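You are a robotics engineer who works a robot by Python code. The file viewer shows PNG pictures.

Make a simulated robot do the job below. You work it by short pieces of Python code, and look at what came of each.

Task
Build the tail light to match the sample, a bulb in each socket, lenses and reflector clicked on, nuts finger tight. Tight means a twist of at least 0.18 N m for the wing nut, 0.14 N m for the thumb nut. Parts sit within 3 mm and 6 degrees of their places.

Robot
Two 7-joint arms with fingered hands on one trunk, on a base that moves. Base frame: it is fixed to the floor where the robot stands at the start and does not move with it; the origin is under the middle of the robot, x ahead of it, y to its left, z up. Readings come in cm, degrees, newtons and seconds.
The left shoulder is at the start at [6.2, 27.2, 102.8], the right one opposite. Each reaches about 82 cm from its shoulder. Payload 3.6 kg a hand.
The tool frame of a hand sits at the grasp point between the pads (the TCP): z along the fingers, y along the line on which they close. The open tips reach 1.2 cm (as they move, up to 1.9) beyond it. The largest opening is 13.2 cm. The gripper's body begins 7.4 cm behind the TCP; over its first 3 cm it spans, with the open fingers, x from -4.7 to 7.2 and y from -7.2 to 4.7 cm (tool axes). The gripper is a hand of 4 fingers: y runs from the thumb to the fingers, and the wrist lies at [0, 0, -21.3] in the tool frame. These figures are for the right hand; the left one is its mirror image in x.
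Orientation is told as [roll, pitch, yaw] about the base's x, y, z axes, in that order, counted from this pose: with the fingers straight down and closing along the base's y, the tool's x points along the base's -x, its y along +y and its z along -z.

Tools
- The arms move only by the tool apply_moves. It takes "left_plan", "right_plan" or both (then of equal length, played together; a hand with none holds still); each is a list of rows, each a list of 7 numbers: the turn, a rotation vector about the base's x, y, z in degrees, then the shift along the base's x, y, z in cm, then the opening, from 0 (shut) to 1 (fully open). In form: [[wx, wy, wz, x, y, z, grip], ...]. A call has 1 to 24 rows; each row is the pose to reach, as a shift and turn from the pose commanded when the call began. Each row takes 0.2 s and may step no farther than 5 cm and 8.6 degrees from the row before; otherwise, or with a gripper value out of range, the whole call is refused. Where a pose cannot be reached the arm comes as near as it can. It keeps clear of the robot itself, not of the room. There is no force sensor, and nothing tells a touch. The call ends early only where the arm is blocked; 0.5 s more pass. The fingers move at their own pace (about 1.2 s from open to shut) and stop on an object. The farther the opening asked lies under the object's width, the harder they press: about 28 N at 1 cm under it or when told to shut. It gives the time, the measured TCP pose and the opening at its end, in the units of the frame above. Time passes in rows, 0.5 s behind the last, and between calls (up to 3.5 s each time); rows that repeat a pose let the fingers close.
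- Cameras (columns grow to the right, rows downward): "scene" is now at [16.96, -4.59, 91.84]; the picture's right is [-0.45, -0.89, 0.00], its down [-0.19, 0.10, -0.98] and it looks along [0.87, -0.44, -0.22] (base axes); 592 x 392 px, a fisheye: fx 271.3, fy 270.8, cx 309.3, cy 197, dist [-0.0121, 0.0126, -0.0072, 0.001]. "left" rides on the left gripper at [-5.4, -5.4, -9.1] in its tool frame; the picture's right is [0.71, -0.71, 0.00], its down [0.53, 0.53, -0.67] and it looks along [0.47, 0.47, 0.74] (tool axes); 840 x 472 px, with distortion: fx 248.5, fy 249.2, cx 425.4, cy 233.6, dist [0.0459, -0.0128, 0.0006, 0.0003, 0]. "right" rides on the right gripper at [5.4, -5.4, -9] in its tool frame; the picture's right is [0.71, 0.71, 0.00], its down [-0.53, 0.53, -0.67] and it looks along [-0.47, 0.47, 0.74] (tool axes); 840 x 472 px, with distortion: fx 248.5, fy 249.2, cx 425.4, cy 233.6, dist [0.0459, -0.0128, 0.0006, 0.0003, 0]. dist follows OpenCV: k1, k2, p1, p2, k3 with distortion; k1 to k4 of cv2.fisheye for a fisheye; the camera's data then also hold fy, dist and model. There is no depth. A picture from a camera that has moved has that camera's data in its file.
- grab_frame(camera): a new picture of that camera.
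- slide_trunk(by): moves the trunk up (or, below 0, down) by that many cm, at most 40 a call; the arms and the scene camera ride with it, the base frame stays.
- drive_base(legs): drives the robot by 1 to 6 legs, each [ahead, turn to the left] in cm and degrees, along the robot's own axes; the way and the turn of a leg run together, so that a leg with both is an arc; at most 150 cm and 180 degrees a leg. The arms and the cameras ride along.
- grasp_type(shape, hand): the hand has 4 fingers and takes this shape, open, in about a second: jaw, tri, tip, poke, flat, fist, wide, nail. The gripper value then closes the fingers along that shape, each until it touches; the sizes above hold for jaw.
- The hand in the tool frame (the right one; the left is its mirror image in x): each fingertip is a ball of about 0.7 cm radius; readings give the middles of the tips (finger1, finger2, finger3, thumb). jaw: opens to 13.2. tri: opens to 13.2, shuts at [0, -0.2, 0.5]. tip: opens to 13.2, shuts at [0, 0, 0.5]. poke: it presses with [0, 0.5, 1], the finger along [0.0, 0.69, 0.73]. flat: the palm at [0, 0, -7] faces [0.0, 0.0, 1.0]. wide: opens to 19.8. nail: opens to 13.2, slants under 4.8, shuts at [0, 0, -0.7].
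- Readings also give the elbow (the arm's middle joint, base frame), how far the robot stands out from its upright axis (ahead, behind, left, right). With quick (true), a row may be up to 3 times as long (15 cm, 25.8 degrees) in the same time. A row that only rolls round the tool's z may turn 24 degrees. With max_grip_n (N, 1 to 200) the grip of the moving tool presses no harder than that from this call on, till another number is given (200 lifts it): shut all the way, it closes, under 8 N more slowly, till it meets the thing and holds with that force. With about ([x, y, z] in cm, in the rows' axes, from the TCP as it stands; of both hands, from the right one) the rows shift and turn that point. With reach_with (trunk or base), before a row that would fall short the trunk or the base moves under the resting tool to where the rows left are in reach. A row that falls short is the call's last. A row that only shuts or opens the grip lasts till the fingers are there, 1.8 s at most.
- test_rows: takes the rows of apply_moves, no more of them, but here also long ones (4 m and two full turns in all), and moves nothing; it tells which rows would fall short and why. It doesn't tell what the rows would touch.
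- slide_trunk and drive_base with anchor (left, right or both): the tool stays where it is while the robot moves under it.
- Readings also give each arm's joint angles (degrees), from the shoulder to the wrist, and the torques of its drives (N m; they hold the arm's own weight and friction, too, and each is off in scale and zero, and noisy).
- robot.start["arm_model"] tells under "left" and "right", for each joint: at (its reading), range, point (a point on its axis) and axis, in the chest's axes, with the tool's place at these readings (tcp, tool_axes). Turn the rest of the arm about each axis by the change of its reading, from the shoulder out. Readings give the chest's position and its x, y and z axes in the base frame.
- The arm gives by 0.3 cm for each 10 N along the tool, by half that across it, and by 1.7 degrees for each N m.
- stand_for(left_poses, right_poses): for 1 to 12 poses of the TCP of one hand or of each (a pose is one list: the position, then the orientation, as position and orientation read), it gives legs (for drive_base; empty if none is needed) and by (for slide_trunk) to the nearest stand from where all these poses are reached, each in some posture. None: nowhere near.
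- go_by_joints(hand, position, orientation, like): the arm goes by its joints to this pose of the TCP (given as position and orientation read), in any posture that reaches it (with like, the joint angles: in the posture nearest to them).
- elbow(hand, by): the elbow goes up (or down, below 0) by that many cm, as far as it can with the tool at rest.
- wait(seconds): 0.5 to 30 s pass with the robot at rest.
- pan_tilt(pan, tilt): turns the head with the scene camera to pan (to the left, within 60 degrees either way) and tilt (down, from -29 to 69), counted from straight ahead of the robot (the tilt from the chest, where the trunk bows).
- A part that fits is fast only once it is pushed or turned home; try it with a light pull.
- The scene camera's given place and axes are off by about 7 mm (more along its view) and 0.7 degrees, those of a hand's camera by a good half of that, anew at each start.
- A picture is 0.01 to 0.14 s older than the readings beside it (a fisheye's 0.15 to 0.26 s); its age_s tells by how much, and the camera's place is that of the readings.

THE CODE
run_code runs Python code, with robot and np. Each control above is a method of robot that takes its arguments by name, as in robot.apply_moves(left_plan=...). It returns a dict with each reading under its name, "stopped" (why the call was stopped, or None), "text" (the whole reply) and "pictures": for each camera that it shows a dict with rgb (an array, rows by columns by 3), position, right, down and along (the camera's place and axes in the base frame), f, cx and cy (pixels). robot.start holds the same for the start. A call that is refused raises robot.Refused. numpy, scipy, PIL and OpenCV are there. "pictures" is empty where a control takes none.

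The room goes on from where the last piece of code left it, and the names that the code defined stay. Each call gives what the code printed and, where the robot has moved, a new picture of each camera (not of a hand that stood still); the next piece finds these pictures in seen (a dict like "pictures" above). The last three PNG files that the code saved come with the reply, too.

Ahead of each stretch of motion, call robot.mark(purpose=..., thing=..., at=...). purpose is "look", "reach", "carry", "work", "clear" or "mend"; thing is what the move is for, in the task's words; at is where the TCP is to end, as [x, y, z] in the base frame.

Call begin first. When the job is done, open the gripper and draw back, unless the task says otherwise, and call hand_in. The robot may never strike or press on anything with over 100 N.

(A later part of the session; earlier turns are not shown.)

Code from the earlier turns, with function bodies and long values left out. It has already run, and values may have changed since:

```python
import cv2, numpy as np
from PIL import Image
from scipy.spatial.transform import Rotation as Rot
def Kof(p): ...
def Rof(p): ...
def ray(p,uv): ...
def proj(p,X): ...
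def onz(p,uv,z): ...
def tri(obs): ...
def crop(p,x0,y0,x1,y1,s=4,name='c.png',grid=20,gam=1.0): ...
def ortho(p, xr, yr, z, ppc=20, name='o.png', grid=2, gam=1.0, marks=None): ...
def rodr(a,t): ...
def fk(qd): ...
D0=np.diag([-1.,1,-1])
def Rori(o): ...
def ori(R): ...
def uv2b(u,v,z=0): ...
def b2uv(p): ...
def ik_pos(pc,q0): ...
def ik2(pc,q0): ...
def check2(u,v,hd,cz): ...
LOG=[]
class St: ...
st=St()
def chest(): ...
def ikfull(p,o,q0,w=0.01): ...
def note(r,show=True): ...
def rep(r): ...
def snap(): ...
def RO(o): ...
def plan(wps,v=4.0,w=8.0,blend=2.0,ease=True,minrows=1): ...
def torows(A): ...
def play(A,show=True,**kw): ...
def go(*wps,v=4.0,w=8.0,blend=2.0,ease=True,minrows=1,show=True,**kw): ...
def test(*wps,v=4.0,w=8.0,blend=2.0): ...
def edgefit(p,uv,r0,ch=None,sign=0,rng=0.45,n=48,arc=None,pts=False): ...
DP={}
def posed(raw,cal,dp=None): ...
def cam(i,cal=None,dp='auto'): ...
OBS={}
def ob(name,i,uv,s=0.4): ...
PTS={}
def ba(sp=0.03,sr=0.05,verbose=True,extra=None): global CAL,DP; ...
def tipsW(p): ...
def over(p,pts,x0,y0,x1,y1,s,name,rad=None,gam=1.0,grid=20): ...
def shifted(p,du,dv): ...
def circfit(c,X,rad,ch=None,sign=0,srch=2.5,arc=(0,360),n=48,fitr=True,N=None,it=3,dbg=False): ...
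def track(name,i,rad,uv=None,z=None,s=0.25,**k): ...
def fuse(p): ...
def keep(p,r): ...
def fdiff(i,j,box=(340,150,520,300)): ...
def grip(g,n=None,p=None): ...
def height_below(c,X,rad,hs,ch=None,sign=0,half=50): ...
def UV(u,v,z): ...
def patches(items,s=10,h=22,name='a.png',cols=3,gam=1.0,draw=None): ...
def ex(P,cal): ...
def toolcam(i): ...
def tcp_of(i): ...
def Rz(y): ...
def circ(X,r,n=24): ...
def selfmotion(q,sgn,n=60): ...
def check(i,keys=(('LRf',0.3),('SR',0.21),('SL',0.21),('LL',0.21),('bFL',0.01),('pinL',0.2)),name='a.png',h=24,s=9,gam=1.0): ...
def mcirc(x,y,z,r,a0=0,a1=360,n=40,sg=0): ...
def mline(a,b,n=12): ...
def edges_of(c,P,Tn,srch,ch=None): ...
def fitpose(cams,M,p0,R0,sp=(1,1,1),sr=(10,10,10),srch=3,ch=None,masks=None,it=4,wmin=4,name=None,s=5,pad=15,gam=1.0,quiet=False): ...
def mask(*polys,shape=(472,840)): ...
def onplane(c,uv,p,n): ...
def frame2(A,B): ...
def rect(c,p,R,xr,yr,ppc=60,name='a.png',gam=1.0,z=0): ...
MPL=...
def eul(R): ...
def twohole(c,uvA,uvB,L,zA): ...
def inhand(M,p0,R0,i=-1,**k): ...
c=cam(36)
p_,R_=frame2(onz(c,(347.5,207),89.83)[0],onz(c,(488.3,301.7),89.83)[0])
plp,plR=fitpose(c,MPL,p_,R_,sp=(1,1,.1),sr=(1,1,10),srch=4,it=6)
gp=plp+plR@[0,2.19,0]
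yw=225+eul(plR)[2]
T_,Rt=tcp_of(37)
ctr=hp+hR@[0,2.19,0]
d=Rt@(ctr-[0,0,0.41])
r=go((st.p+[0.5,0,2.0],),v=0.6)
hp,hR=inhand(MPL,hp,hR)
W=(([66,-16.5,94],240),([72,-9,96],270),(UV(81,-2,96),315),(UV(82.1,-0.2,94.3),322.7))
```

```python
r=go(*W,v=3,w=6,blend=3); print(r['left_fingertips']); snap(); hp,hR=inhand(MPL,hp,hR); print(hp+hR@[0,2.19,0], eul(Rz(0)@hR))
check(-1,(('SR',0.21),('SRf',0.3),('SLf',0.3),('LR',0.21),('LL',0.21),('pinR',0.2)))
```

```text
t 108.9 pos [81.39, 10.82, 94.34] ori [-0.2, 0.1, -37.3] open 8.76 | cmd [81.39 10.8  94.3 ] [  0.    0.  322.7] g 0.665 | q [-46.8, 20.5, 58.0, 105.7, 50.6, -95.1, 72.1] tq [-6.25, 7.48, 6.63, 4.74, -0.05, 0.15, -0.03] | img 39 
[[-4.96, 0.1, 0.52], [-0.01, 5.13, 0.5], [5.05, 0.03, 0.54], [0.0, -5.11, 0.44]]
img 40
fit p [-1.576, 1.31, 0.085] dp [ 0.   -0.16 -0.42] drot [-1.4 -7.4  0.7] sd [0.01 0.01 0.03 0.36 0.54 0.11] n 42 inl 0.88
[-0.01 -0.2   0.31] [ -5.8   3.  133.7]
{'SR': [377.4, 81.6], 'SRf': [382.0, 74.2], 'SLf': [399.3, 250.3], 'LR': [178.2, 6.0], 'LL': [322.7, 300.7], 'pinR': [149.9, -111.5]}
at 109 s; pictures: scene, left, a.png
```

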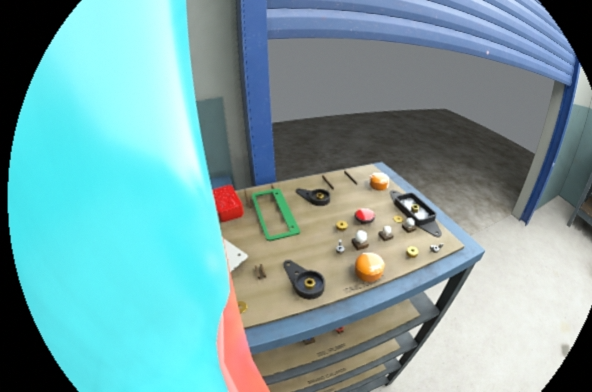

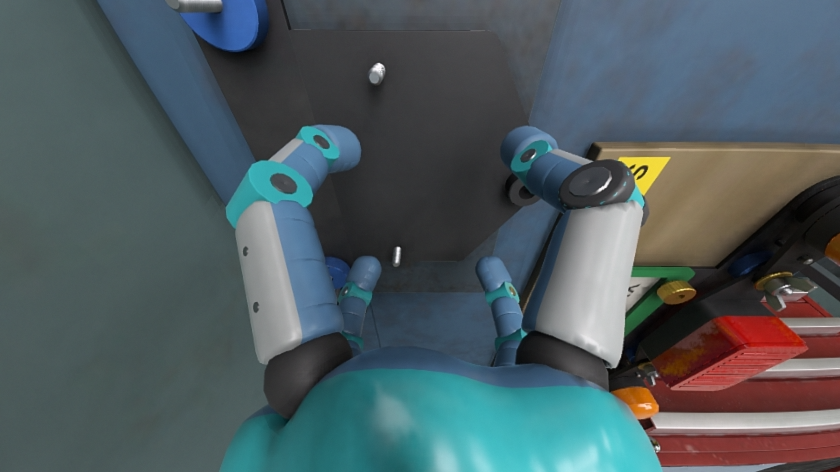

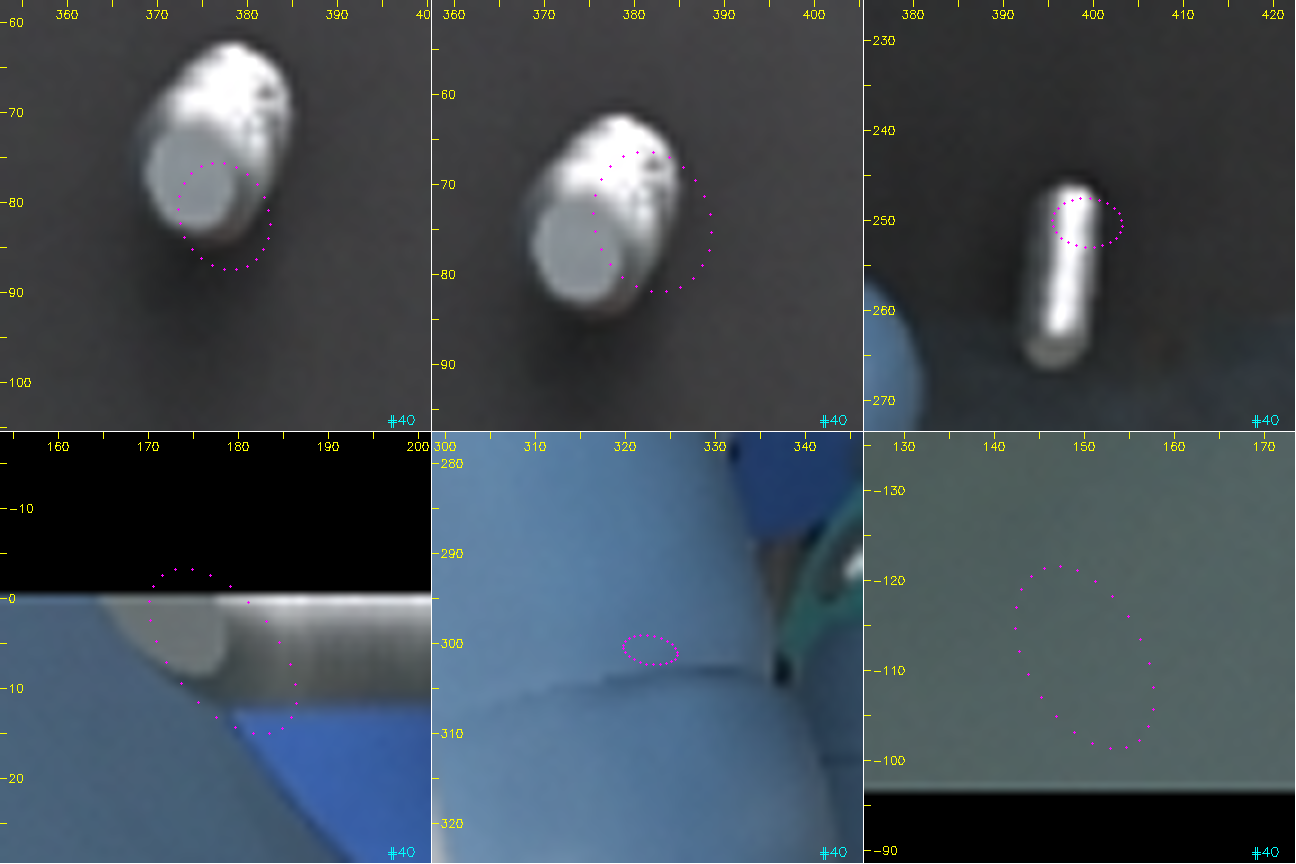

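```python
for k,uv in(('SR',(373.8,77.2)),('SRf',(378.5,70.2)),('SLf',(397.3,248.8)),('SL',(395.8,264.3))): ob(k,40,uv,0.45)
print(onz(shifted(seen['scene'],0,2.5),[(240,255),(247,258),(225,240),(229,271)],89.0))
robot.mark(purpose='mend',thing='number plate',at=[74,-10,98])
W=(([77,0,98],270),([72.5,-10,98],232.7,1.0)); test(*W,v=4,blend=3)
r=go(*W,v=4,blend=3); snap()
```

```text
[[ 67.57 -17.98  89.  ]
 [ 66.6  -19.18  89.  ]
 [ 72.07 -15.28  89.  ]
 [ 64.16 -15.9   89.  ]]
13 every row is in reach
left fingertips at the last pose, as now bent (base frame): [[69.5, -13.9, 97.5], [76.6, -13.0, 97.5], [75.5, -6.0, 97.5], [68.5, -6.9, 97.5]]
t 112.0 pos [72.53, -10.13, 98.24] ori [-0.3, 0.1, -127.3] open 13.17 | cmd [ 72.5 -10.   98. ] [  0.    0.  232.7] g 1.0 | q [-43.2, 38.1, 27.5, 135.2, 50.9, -98.7, 36.0] tq [-2.82, 6.5, 5.48, 4.13, -0.08, 0.13, 0.03] | img 40 
img 41
at 112 s; pictures: scene, left
```

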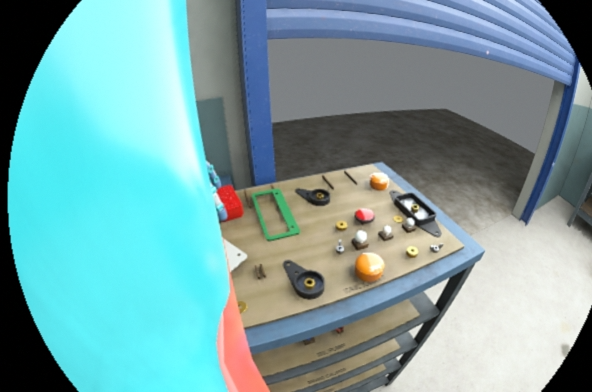

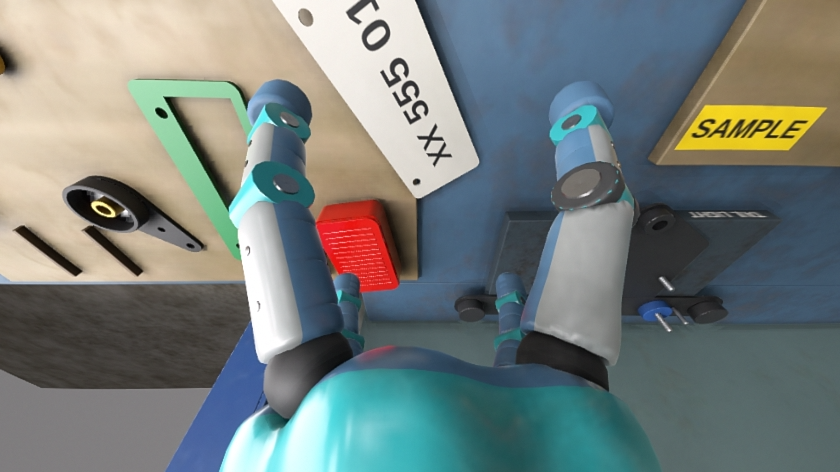

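```python
ob('bFL',41,(418.5,279),0.8); track('frN',41,0.33,sign=1,srch=4); ob('SR',41,(671.5,289),1.0); OBS['SR'].pop(41)
ba(0.06,0.09,verbose=['SR','SL','frN'],extra=ex)
c=cam(41); p_,R_=frame2(onz(c,(305.5,17),89.1)[0],onz(c,(416.5,182),89.0)[0]); plp,plR=fitpose(c,MPL,p_,R_,sp=(1,1,1),sr=(10,10,10),srch=6,it=7,name='b.png',s=3); print(eul(plR))
cs=plp+np.array([[-7.4,-.92,0],[-7.4,5.29,0],[7.4,5.29,0],[7.4,-.92,0],[0,2.19,0],[0,-.92,0],[0,5.29,0]])@plR.T; print(cs,[b2uv(x).round(2).tolist() for x in cs])
ortho(c,(56,90),(-30,8),88.9,30,'a.png',2,marks=cs)
```

```text
frN 41 [161.03 112.71] [ 72.29 -28.18  89.29] r 0.340 e 0.07
CAL [-0.24 -0.03 -0.53 -0.22 -0.15  0.04] sd [0.04 0.06 0.05 0.09 0.08 0.06] cost 42.5
frN       [ 72.39 -27.98  89.35] uv [ 67.99 -37.43] sd [0.04 0.04 0.07] [(1, 0.1), (3, 0.0), (19, 0.2), (22, 0.1), (28, 0.1), (29, 0.2), (41, 0.1)]
SR        [84.44  5.35 91.73] uv [84.39 -6.01] sd [0.04 0.04 0.08] [(9, 0.2), (10, 0.4), (11, 0.3), (12, 0.3), (13, 0.5), (14, 0.1), (16, 0.4), (40, 0.1)]
SL        [82.87 16.84 91.74] uv [84.38  5.58] sd [0.04 0.05 0.08] [(9, 0.0), (10, 0.4), (11, 0.1), (12, 0.4), (13, 0.4), (14, 0.0), (23, 0.1), (24, 0.1), (40, 0.2)]
fit p [70.589, -13.914, 89.823] dp [-0.11  0.23  0.77] drot [-9.6  1.  -1.5] sd [0.01 0.01 0.03 0.46 0.41 0.1 ] n 107 inl 0.97
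[-7.1  7.  35.7]
[[ 65.17 -18.93  90.84]
 [ 61.5  -13.98  90.08]
 [ 73.43  -5.41  88.27]
 [ 77.1  -10.36  89.03]
 [ 69.3  -12.17  89.55]
 [ 71.13 -14.65  89.94]
 [ 67.46  -9.7   89.17]] [[62.04, -27.49, 90.84], [59.07, -22.09, 90.08], [72.04, -15.2, 88.27], [75.02, -20.6, 89.03], [67.04, -21.34, 89.55], [68.53, -24.05, 89.94], [65.56, -18.65, 89.17]]
at 112 s; pictures: b.png, a.png
```

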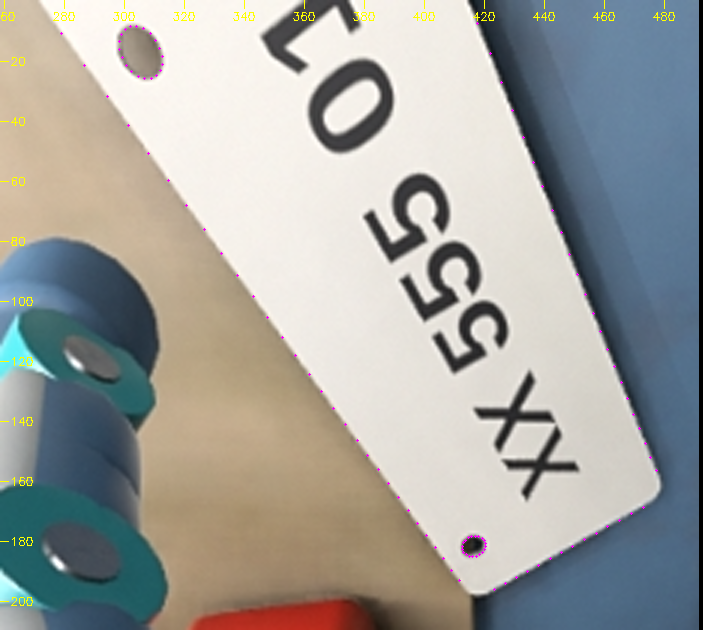

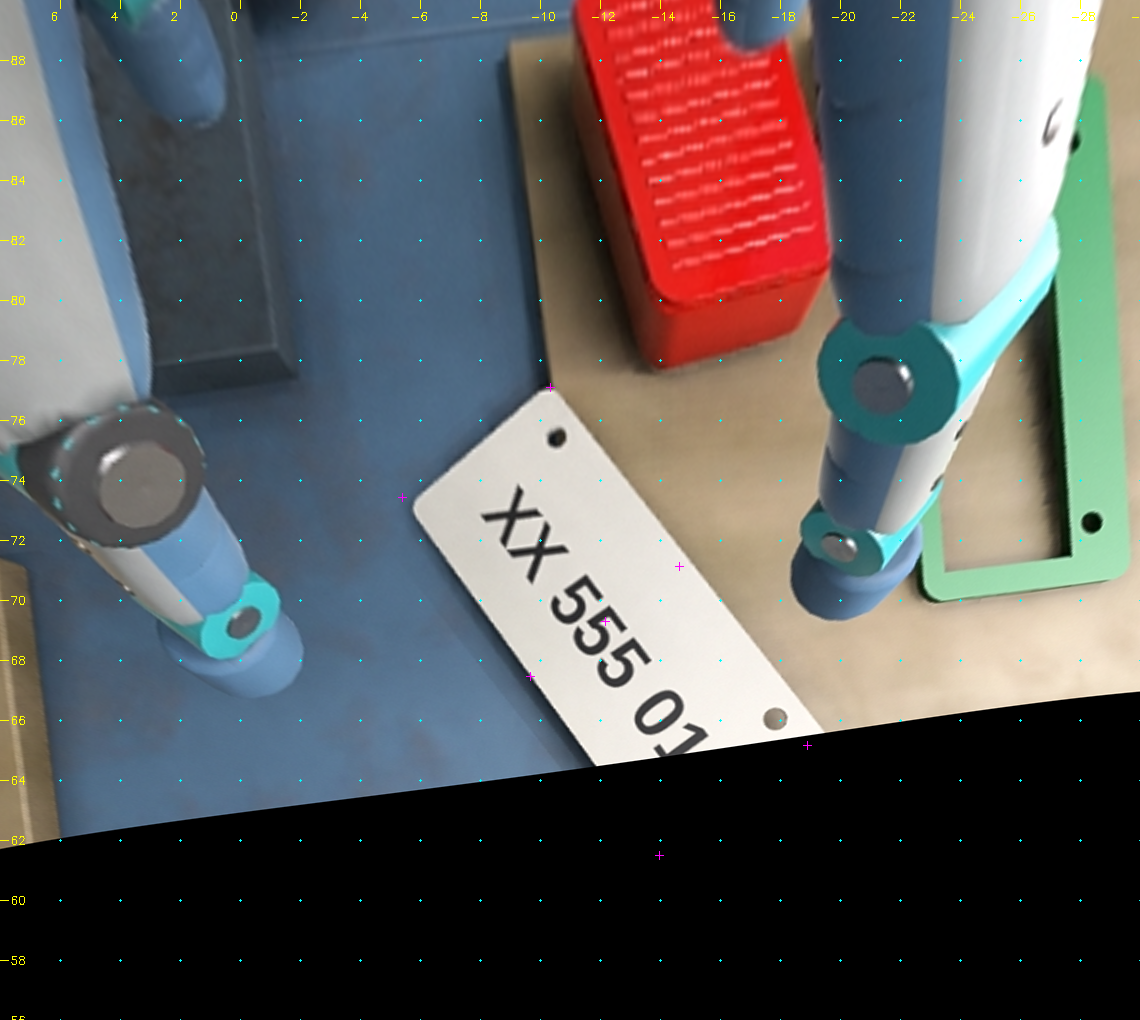

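```python
def oriof(Rw,near):
    o=Rot.from_matrix(Rw).as_euler('xyz',degrees=True); o[2]+=360*round((near-o[2])/360); return o
e=Rot.from_matrix(plR).as_euler('xyz',degrees=True)
Rh=(Rot.from_euler('xyz',[e[0],4,e[2]],degrees=True)*Rot.from_euler('z',180,degrees=True)).as_matrix(); og=oriof(Rh,216); print(og)
ctr=plp+plR@[0,2.19,0]; gp=ctr-Rori(og)@[0,0,0.15]; print(gp)
r=robot.grasp_type(shape='tip',hand='left'); st.g=1.0; note(r,False)
robot.mark(purpose='mend',thing='number plate',at=gp.round(1).tolist())
W=((gp-Rori(og)@[0,0,2.6],og,0.57),); test(*W,v=1.2)
r=go(*W,v=1.0,w=3); print(r['left_fingertips']); snap()
T_,Rt=tcp_of(len(LOG)-1); hp,hR=inhand(MPL,Rt.T@(plp-T_),Rt.T@plR,name='a.png',s=3,srch=6,it=6); print(hp+np.array([[0,2.19,0],[0,-.92,0],[0,5.29,0]])@hR.T, eul(Rz(0)@hR))
p_,R_=fitpose([cam(41),cam(-1)],MPL,T_+Rt@hp,Rt@hR,sp=(1,1,1),sr=(10,10,10),srch=4); print(eul(R_),p_+np.array([[0,2.19,0],[0,-.92,0],[0,5.29,0],[7.2,5.1,0]])@R_.T)
```

```text
[  7.11  -4.   215.67]
[ 69.29 -12.15  89.7 ]
7 every row is in reach
left fingertips at the last pose, as now bent (base frame): [[61.6, -17.1, 93.8], [73.5, -17.7, 92.7], [76.9, -6.1, 92.4], [65.0, -6.0, 90.9]]
t 115.0 pos [69.25, -11.83, 92.36] ori [7.3, -3.9, -144.4] open 7.96 | cmd [ 69.25 -11.78  92.28] [  7.11  -4.   215.67] g 0.57 | q [-47.3, 33.6, 15.7, 133.1, 41.1, -79.9, 18.9] tq [-4.29, 6.6, 4.9, 5.52, -0.05, 0.03, 0.02] | img 41 
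[[-9.48, -0.1, -0.73], [0.04, 4.43, 0.46], [9.41, 0.04, -0.81], [-0.03, -4.95, 0.48]]
img 42
fit p [0.048, 2.16, 2.857] dp [ 0.   -0.    0.05] drot [-1.2  0.5  0.1] sd [0.   0.01 0.01 0.26 0.15 0.08] n 128 inl 0.98
[[ 0.04 -0.03  2.9 ]
 [ 0.05  3.08  2.84]
 [ 0.02 -3.13  2.96]] [  -1.1    2.6 -179.7]
fit p [70.592, -13.916, 89.779] dp [0. 0. 0.] drot [ 0.1 -0.   0.1] sd [0.   0.   0.01 0.14 0.16 0.07] n 235 inl 0.94
[-8.2  6.5 35.7] [[ 69.3  -12.18  89.47]
 [ 71.13 -14.65  89.91]
 [ 67.47  -9.71  89.03]
 [ 73.39  -5.69  88.24]]
at 115 s; pictures: scene, left, a.png
```

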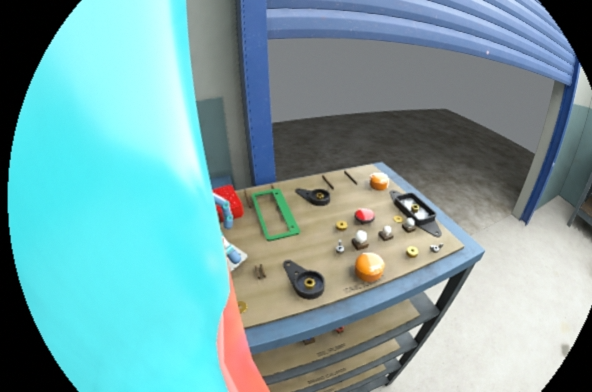

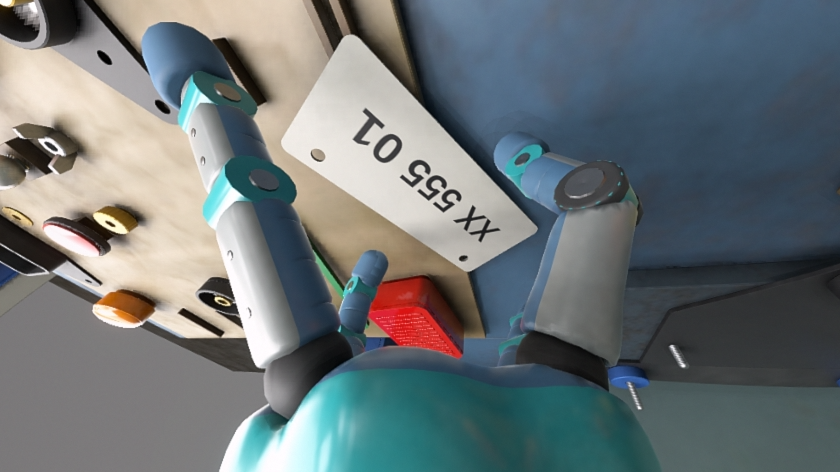

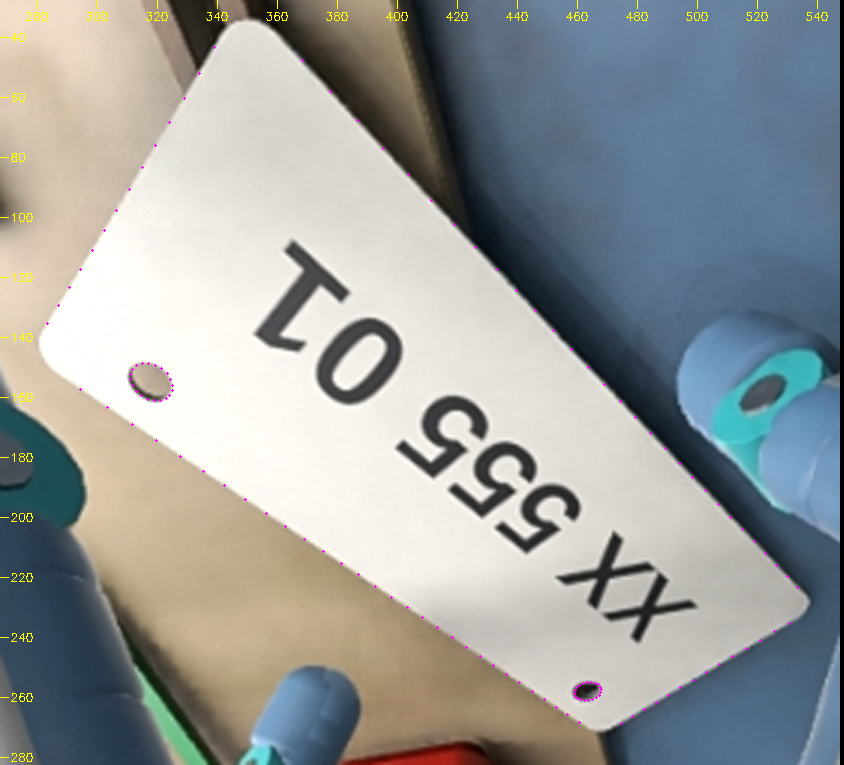

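```python
og2=og+[1.0,0,0]
d=Rt@(hp+hR@[0,2.19,0]-[0,0,0.36]); print(d)
r=go((st.p+d,og2,0.54),v=0.6); print(r['left_fingertips']); snap()
hp,hR=inhand(MPL,hp-[0,0,2.54],hR,srch=6,it=6); EP=np.array([[0,2.19,0],[0,-.92,0],[0,5.29,0]]); print(hp+EP@hR.T, eul(Rz(0)@hR))
```

```text
[ 0.06 -0.32 -2.52]
t 116.7 pos [69.28, -12.09, 89.91] ori [7.7, -4.0, -144.3] open 7.14 | cmd [ 69.31 -12.1   89.76] [  8.11  -4.   215.67] g 0.54 | q [-46.0, 32.1, 12.9, 129.0, 38.3, -76.4, 17.4] tq [-3.37, 6.25, 4.56, 5.05, 0.06, 0.15, 0.03] | img 42 
[[-9.32, 0.02, -0.66], [-0.01, 4.21, 0.47], [9.64, 0.02, -1.03], [0.02, -4.31, 0.5]]
img 43
fit p [-0.03, 2.253, 0.431] dp [-0.08  0.09  0.11] drot [ 0.5  0.1 -0.2] sd [0.   0.01 0.01 0.22 0.13 0.08] n 114 inl 0.96
[[-0.05  0.06  0.45]
 [-0.02  3.17  0.42]
 [-0.08 -3.04  0.49]] [  -0.6    2.4 -179.5]
at 117 s; pictures: scene, left
```

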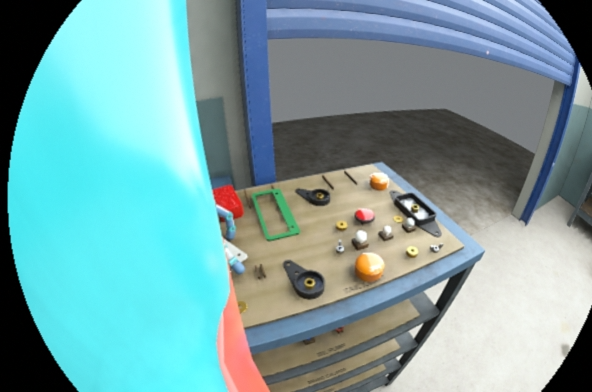

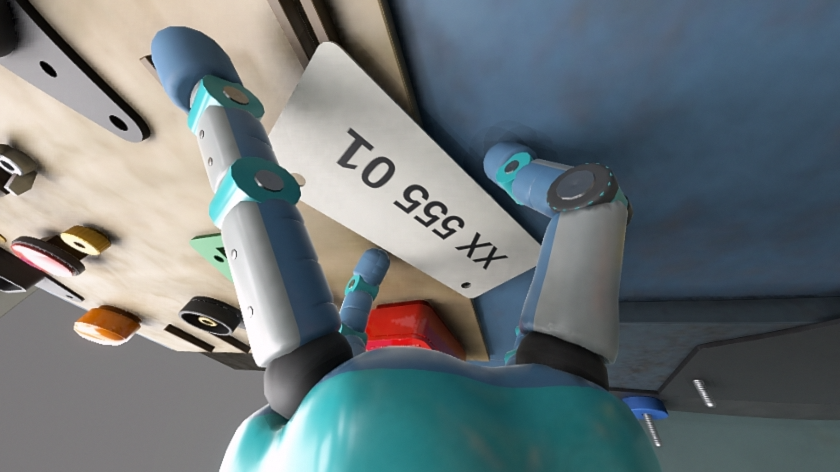

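```python
r=go((st.p+[0,0,-0.06],),show=False)
grip(0.43,4); snap(); hp,hR=inhand(MPL,hp,hR); print(hp+EP@hR.T, eul(Rz(0)@hR))
```

```text
t 118.6 pos [69.35, -12.06, 89.66] ori [7.7, -3.8, -144.5] open 5.89 | cmd [ 69.31 -12.1   89.7 ] [  8.11  -4.   215.67] g 0.43 | q [-45.9, 32.1, 12.7, 128.8, 38.3, -76.4, 17.4] tq [-3.91, 5.42, 4.97, 5.18, -0.05, 0.36, -0.04] | img 43 
[[-8.72, -0.03, -0.37], [0.02, 3.47, 0.5], [8.82, -0.02, -0.31], [-0.06, -3.57, 0.58]]
img 44
fit p [-0.009, 2.159, 0.317] dp [ 0.02 -0.09 -0.11] drot [-0.1  0.   0.2] sd [0.   0.01 0.01 0.27 0.13 0.09] n 112 inl 0.95
[[-0.02 -0.03  0.34]
 [-0.    3.08  0.31]
 [-0.04 -3.13  0.38]] [  -0.7    2.4 -179.6]
at 119 s; pictures: scene, left
```

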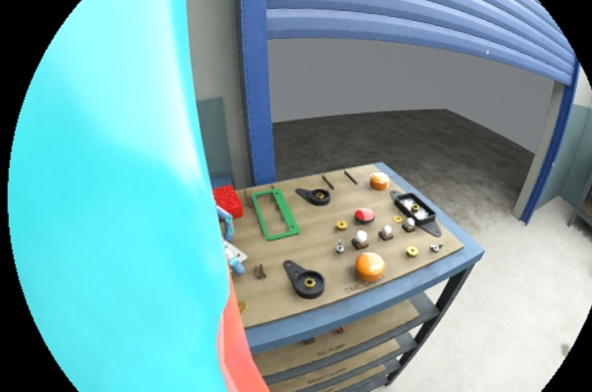

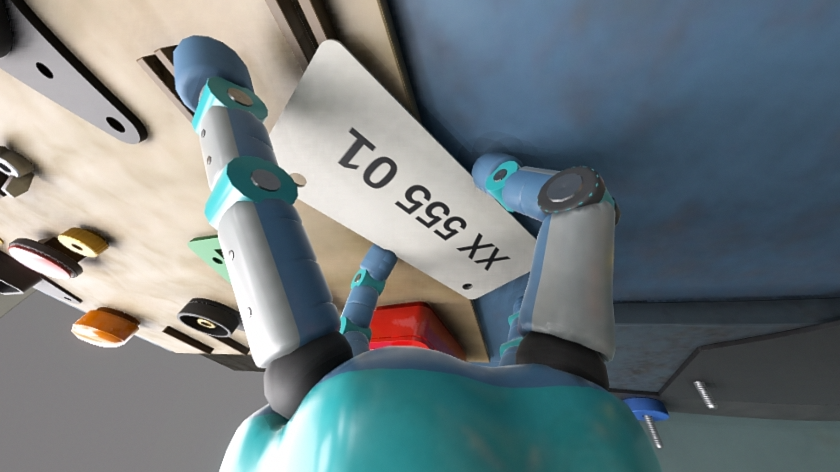

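```python
def orifor(Rpart,hR,near):
    # hand orientation that gives the held part the world rotation Rpart
    return oriof(Rpart@hR.T@D0,near)
ol=orifor(Rot.from_euler('z',35.7,degrees=True).as_matrix(),hR,216); print(ol)
r=go((st.p+[0,0,1.0],),(st.p+[0,0,2.2],ol),v=0.5,w=2,blend=0.3); print(r['left_fingertips']); snap(); hp,hR=inhand(MPL,hp,hR,srch=5,it=6); print(hp+EP@hR.T, eul(Rz(0)@hR))
```

```text
[ -0.7    2.35 215.32]
t 120.8 pos [69.4, -12.02, 91.96] ori [-0.7, 2.4, -144.8] open 5.85 | cmd [ 69.31 -12.1   91.9 ] [ -0.7    2.35 215.32] g 0.43 | q [-39.7, 36.3, 11.0, 131.7, 36.9, -93.0, 24.3] tq [-2.88, 6.18, 4.93, 5.59, -0.1, 0.11, 0.01] | img 44 
[[-8.31, 0.07, -0.04], [0.02, 3.47, 0.5], [8.34, 0.02, -0.02], [-0.06, -3.57, 0.58]]
img 45
fit p [-0.014, 2.186, 0.374] dp [-0.    0.03  0.06] drot [-0.1  0.3 -0. ] sd [0.   0.01 0.01 0.29 0.14 0.1 ] n 105 inl 0.89
[[-0.03 -0.    0.41]
 [-0.01  3.11  0.36]
 [-0.05 -3.1   0.45]] [  -0.8    2.1 -179.6]
at 121 s; pictures: scene, left
```

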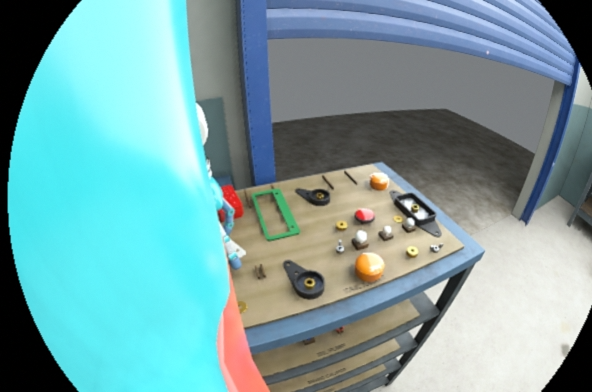

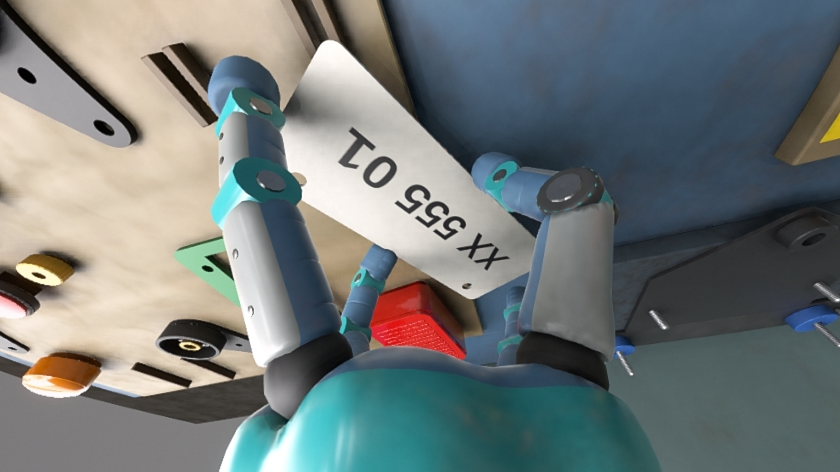

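```python
snap(); hp,hR=inhand(MPL,hp,hR,srch=3); print(hp+EP@hR.T, eul(Rz(0)@hR))
r=robot.wait(seconds=1.0); note(r); print(r['left_fingertips']); snap(); hp,hR=inhand(MPL,hp,hR,srch=3); print(hp+EP@hR.T, eul(Rz(0)@hR)); fdiff(45,-1,(180,30,580,320))
Image.open('d.png').resize((1200,870)).save('d.png')
```

```text
img 46
fit p [-0.014, 2.183, 0.369] dp [ 0. -0. -0.] drot [ 0.1 -0.   0. ] sd [0.   0.01 0.01 0.28 0.14 0.1 ] n 103 inl 0.89
[[-0.03 -0.01  0.4 ]
 [-0.01  3.1   0.36]
 [-0.05 -3.11  0.44]] [  -0.7    2.1 -179.6]
t 121.8 pos [69.39, -12.03, 91.98] ori [-0.7, 2.4, -144.7] open 5.85 | cmd [ 69.31 -12.1   91.9 ] [ -0.7    2.35 215.32] g 0.43 | q [-39.6, 36.3, 11.1, 131.7, 37.0, -93.1, 24.3] tq [-2.29, 7.11, 5.25, 5.45, -0.01, 0.01, -0.04] | img 46 
[[-8.31, 0.07, -0.04], [0.02, 3.47, 0.5], [8.34, 0.02, -0.02], [-0.06, -3.57, 0.58]]
img 47
fit p [-0.012, 2.185, 0.371] dp [0. 0. 0.] drot [-0.2 -0.1 -0. ] sd [0.   0.01 0.01 0.3  0.14 0.1 ] n 106 inl 0.88
[[-0.03 -0.    0.41]
 [-0.    3.11  0.36]
 [-0.05 -3.1   0.46]] [  -0.9    2.2 -179.6]
at 122 s; pictures: scene, d.png
```

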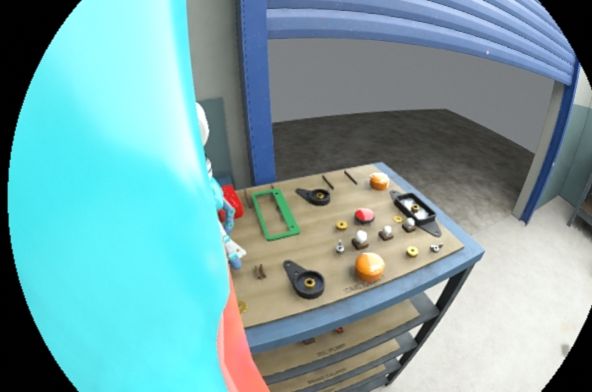

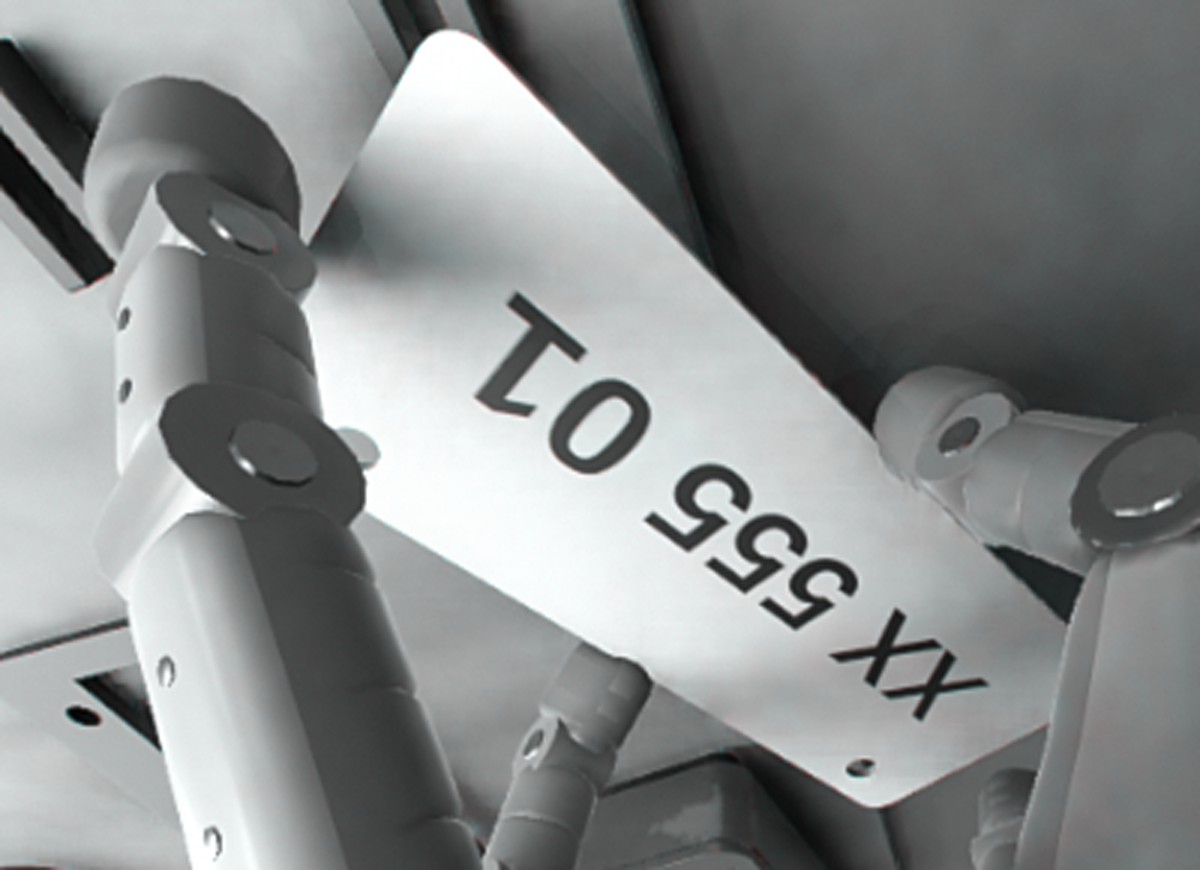

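```python
ol=orifor(Rot.from_euler('z',97.7,degrees=True).as_matrix(),hR,277); print(ol)
robot.mark(purpose='carry',thing='number plate',at=UV(82.2,-0.2,93.4).round(1).tolist())
W=(([71,-9,93.5],st.o*0.87+ol*0.13),(UV(82.2,-0.2,93.5),ol)); test(*W,v=1.4,w=4,blend=2)
A=plan(W,v=1.35,w=4,blend=2); print(len(A))
r=play(A); print(r['left_fingertips']); snap(); hp,hR=inhand(MPL,hp,hR,srch=4); print(hp+EP@hR.T, eul(Rz(0)@hR))
```

```text
[ -0.93   2.24 277.26]
20 every row is in reach
left fingertips at the last pose, as now bent (base frame): [[82.5, 2.6, 93.2], [85.0, 11.3, 93.0], [80.4, 19.1, 93.9], [77.9, 10.4, 93.1]]
21
t 126.2 pos [81.55, 10.84, 93.56] ori [-0.8, 2.4, -82.6] open 5.85 | cmd [81.49 10.82 93.5 ] [ -0.93   2.24 277.26] g 0.43 | q [-54.0, 28.0, 48.0, 104.3, 56.1, -86.7, 34.7] tq [-6.42, 8.44, 7.74, 4.11, -0.1, -0.04, 0.01] | img 47 
[[-8.31, 0.07, -0.04], [0.02, 3.47, 0.5], [8.34, 0.02, -0.02], [-0.06, -3.57, 0.58]]
img 48
fit p [-0.025, 2.155, 0.334] dp [-0.01 -0.03 -0.04] drot [ 0.2 -0.3  0.4] sd [0.   0.01 0.01 0.29 0.14 0.1 ] n 110 inl 0.90
[[-0.03 -0.03  0.36]
 [-0.02  3.07  0.32]
 [-0.03 -3.13  0.4 ]] [  -0.7    2.5 -179.9]
at 126 s; pictures: scene, left
```

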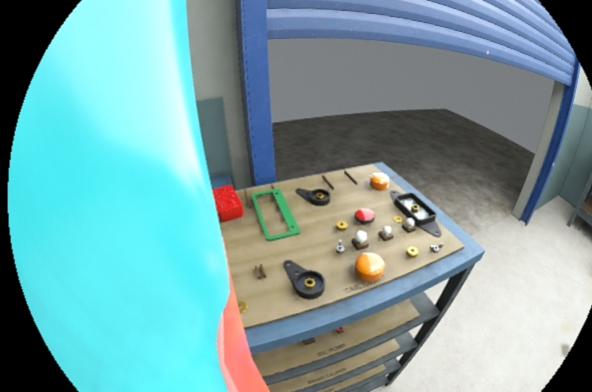

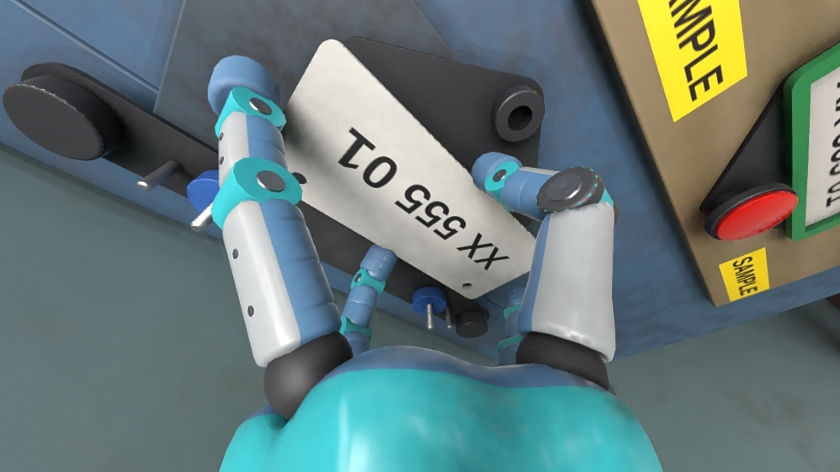

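```python
check(48,(('pinR',0.2),('LR',0.21),('LL',0.21),('pinL',0.2),('SR',0.21),('SL',0.21)))
track('padR',48,1.55,s=0.4,srch=5)
track('boss',9,0.5,uv=(428,18.5),z=91.1,s=0.4); track('boss',48,0.5,uv=(519,118),z=91.1,s=0.3,srch=3); track('boss',41,0.5,uv=(655,222),z=91.1,s=0.5)
patches([(48,(519,115),circ(PTS['boss'],0.5)),(41,(655,222),circ(PTS['boss'],0.5)),(9,(428,22),circ(PTS['boss'],0.5))],name='b.png',h=32,s=7,gam=0.6)
```

```text
{'pinR': [141.9, 183.9], 'LR': [195.2, 226.3], 'LL': [430.1, 327.7], 'pinL': [449.4, 326.5], 'SR': [307.4, 163.1], 'SL': [463.3, 268.5]}
padR 48 [ 53.33 125.21] [91.23 -1.93 91.37] r 1.579 e 0.23
boss 9 [428.15  18.92] [75.55  9.98 91.1 ] r 0.525 e 0.09
boss 48 [519.35 118.09] [75.62 10.01 91.1 ] r 0.534 e 0.04
boss 41 [654.2  220.42] [75.26  9.49 91.1 ] r 0.388 e 0.37
at 126 s; pictures: a.png, b.png
```

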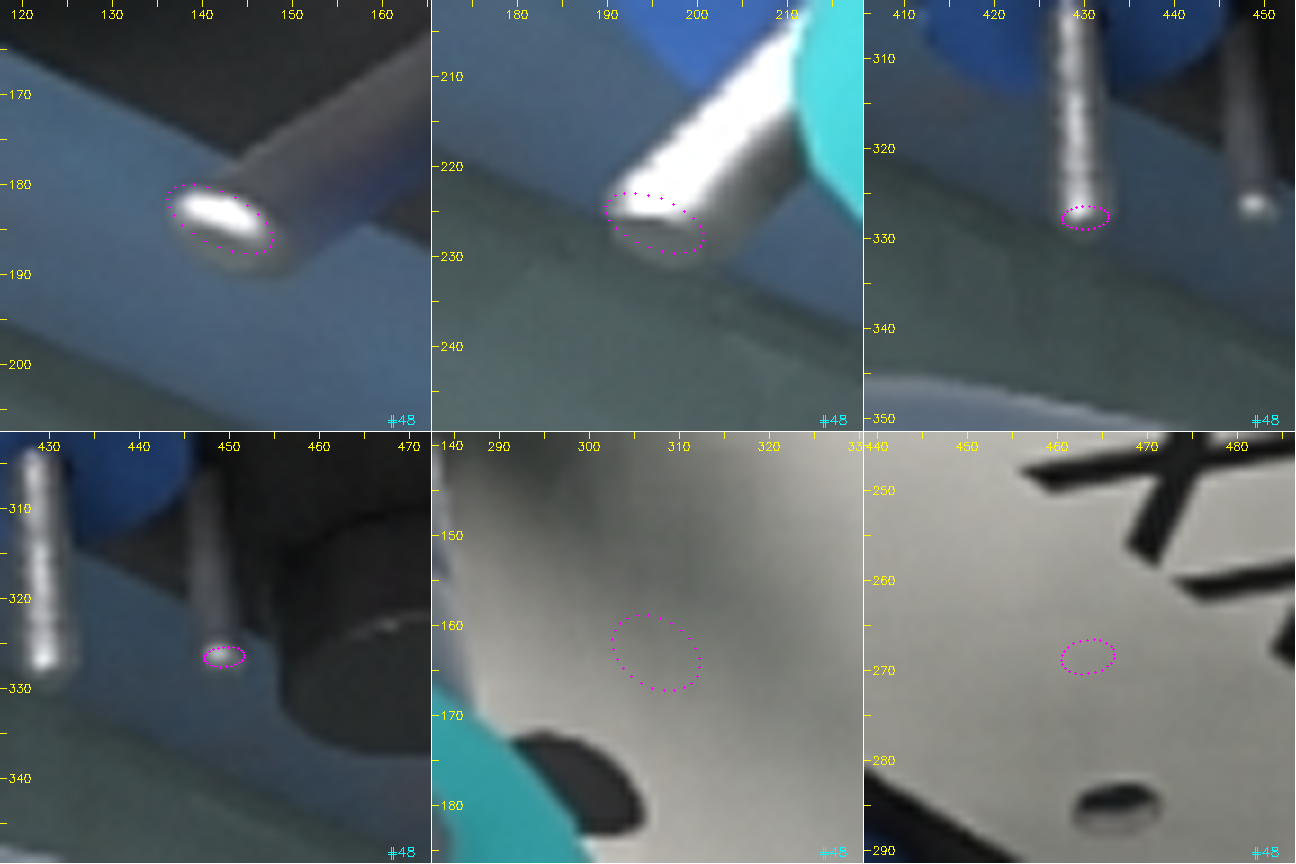

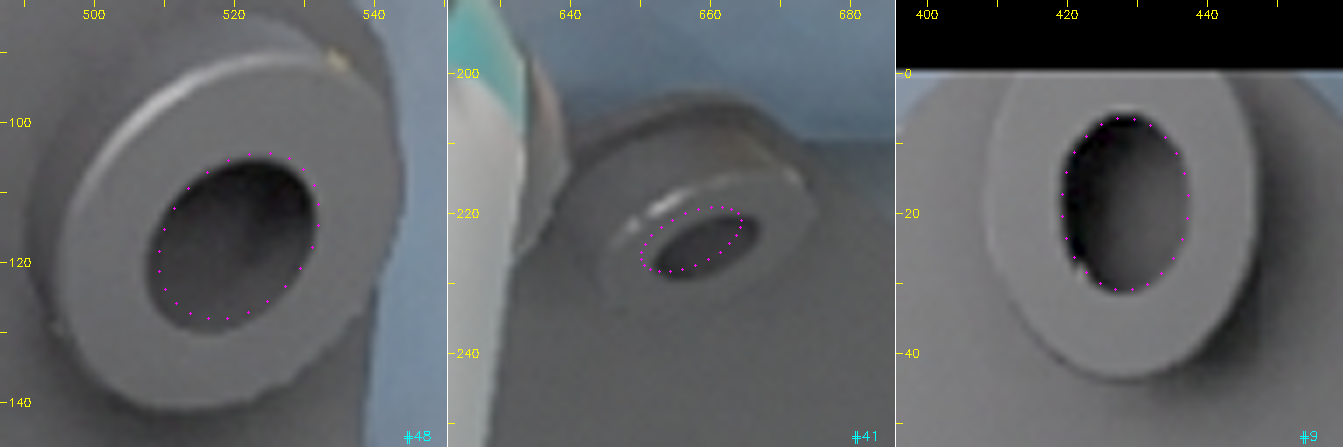

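```python
track('boss',41,0.52,uv=(659.5,225.2),z=91.1,s=0.35,srch=1.5)
for k,uv in(('pinR',(142.3,185.0)),('LR',(195.4,227.5)),('LL',(429.8,328.3)),('pinL',(449.3,326.7))): ob(k,48,uv,0.5)
ba(0.06,0.09,verbose=['SR','SL','boss','LR','LL','padR'],extra=ex); print(DP[48])
def holes(i,hp,hR,H):
    T_,Rt=tcp_of(i%len(LOG)); return T_+(hp+np.array(H,float)@hR.T)@Rt.T
hp,hR=inhand(MPL,hp,hR,srch=2.5,name='a.png',s=4,masks=mask([(200,50),(285,60),(305,190),(345,330),(200,330)],[(470,150),(620,150),(620,330),(525,330),(535,225),(480,190)]))
Hh=holes(48,hp,hR,[[-5.81,0,0],[5.81,0,0]]); print(Hh,[b2uv(x).round(2).tolist() for x in Hh],b2uv(PTS['SR']),b2uv(PTS['SL']), eul(tcp_of(48)[1]@hR))
```

```text
boss 41 [659.48 224.98] [75.65 10.28 91.1 ] r 0.526 e 0.08
CAL [-0.22 -0.01 -0.53 -0.24 -0.13  0.04] sd [0.04 0.05 0.05 0.09 0.07 0.06] cost 46.4
LR        [90.27  3.94 93.26] uv [89.98 -8.19] sd [0.05 0.04 0.07] [(10, 0.3), (11, 0.1), (16, 0.2), (17, 0.2), (23, 0.1), (24, 0.2), (48, 0.1)]
LL        [88.08 19.75 93.25] uv [89.93  7.77] sd [0.04 0.06 0.07] [(10, 0.7), (11, 0.1), (12, 0.1), (13, 0.3), (14, 0.2), (23, 0.4), (48, 0.2)]
SR        [84.43  5.37 91.76] uv [84.39 -5.99] sd [0.04 0.03 0.07] [(9, 0.2), (10, 0.5), (11, 0.3), (12, 0.3), (13, 0.5), (14, 0.1), (16, 0.4), (40, 0.1)]
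SL        [82.87 16.84 91.76] uv [84.38  5.58] sd [0.03 0.05 0.07] [(9, 0.0), (10, 0.3), (11, 0.2), (12, 0.4), (13, 0.4), (14, 0.0), (23, 0.1), (24, 0.2), (40, 0.2)]
padR      [91.08 -1.94 91.45] uv [ 89.99 -14.12] sd [0.07 0.05 0.08] [(9, 0.1), (10, 0.2), (11, 0.5), (48, 0.3)]
boss      [75.56  9.98 91.21] uv [76.22 -0.23] sd [0.04 0.04 0.09] [(9, 0.1), (41, 0.1), (48, 0.1)]
[-0.06 -0.01  0.02  0.02 -0.04  0.09]
fit p [-0.017, 2.149, 0.328] dp [ 0.01 -0.01 -0.01] drot [ 0.1 -0.   0. ] sd [0.01 0.01 0.02 0.32 0.18 0.11] n 87 inl 0.92
[[84.32  5.35 93.21]
 [82.83 16.87 93.17]] [[84.27, -6.0, 93.21], [84.34, 5.62, 93.17]] [84.39 -5.99 91.76] [84.38  5.58 91.76] [ 0.3  0.2 97.4]
at 126 s; pictures: a.png
```

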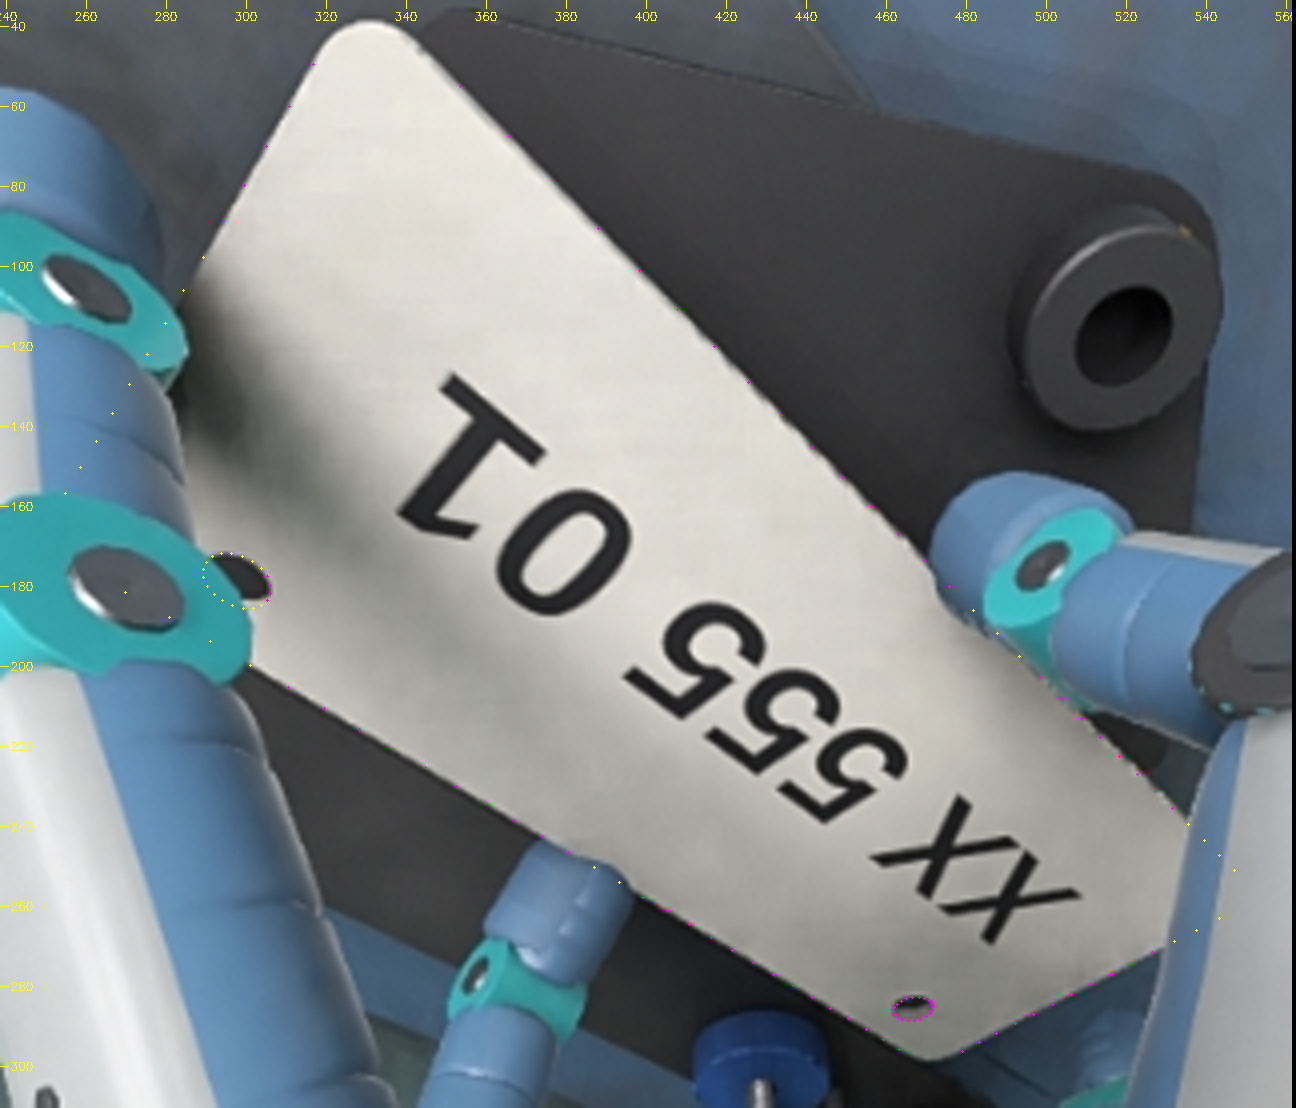

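```python
def align(i,hp,hR,pd,Rd,tilt=True):
    T_,Rt=tcp_of(i%len(LOG)); Rh=Rd@hR.T
    if not tilt:
        a=Rot.from_matrix(Rh@Rt.T).as_rotvec(); Rh=Rot.from_rotvec([0,0,a[2]]).as_matrix()@Rt
    Th=np.array(pd)-Rh@hp; dR=Rh@Rt.T; o=oriof(dR@RO(LOG[i]['cmdo']).as_matrix(),LOG[i]['cmdo'][2]+np.degrees(Rot.from_matrix(dR).as_rotvec()[2]))
    print('shift',(Th-T_).round(2),'turn',np.degrees(Rot.from_matrix(dR).as_rotvec()).round(2)); return LOG[i]['cmd']+Th-T_,o
sp_,sR=frame2(PTS['SR']*[1,1,0],PTS['SL']*[1,1,0])
p,o=align(48,hp,hR,sp_+[0,0,92.08],sR)
r=go((p,o),v=0.35); snap(); hp,hR=inhand(MPL,hp,hR,srch=2.5)
check(-1,(('pinR',0.2),('LR',0.21),('LL',0.21),('boss',0.52),('SR',0.21),('SL',0.21)))
```

```text
shift [ 0.08 -0.02 -1.13] turn [ 0.24 -0.28  0.41]
t 127.6 pos [81.59, 10.75, 92.44] ori [-0.8, 2.4, -82.3] open 5.85 | cmd [81.57 10.79 92.37] [ -0.63   2.44 277.68] g 0.43 | q [-52.8, 27.8, 46.9, 102.5, 54.9, -85.5, 34.5] tq [-6.41, 7.65, 7.53, 3.87, -0.06, 0.05, -0.06] | img 48 
img 49
fit p [-0.015, 2.151, 0.334] dp [0.   0.   0.01] drot [-0.1  0.2 -0.1] sd [0.   0.01 0.01 0.29 0.14 0.1 ] n 109 inl 0.85
{'pinR': [122.1, 198.1], 'LR': [180.3, 243.3], 'LL': [431.3, 342.4], 'boss': [532.1, 128.0], 'SR': [301.8, 176.0], 'SL': [466.8, 282.5]}
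at 128 s; pictures: scene, left, a.png
```

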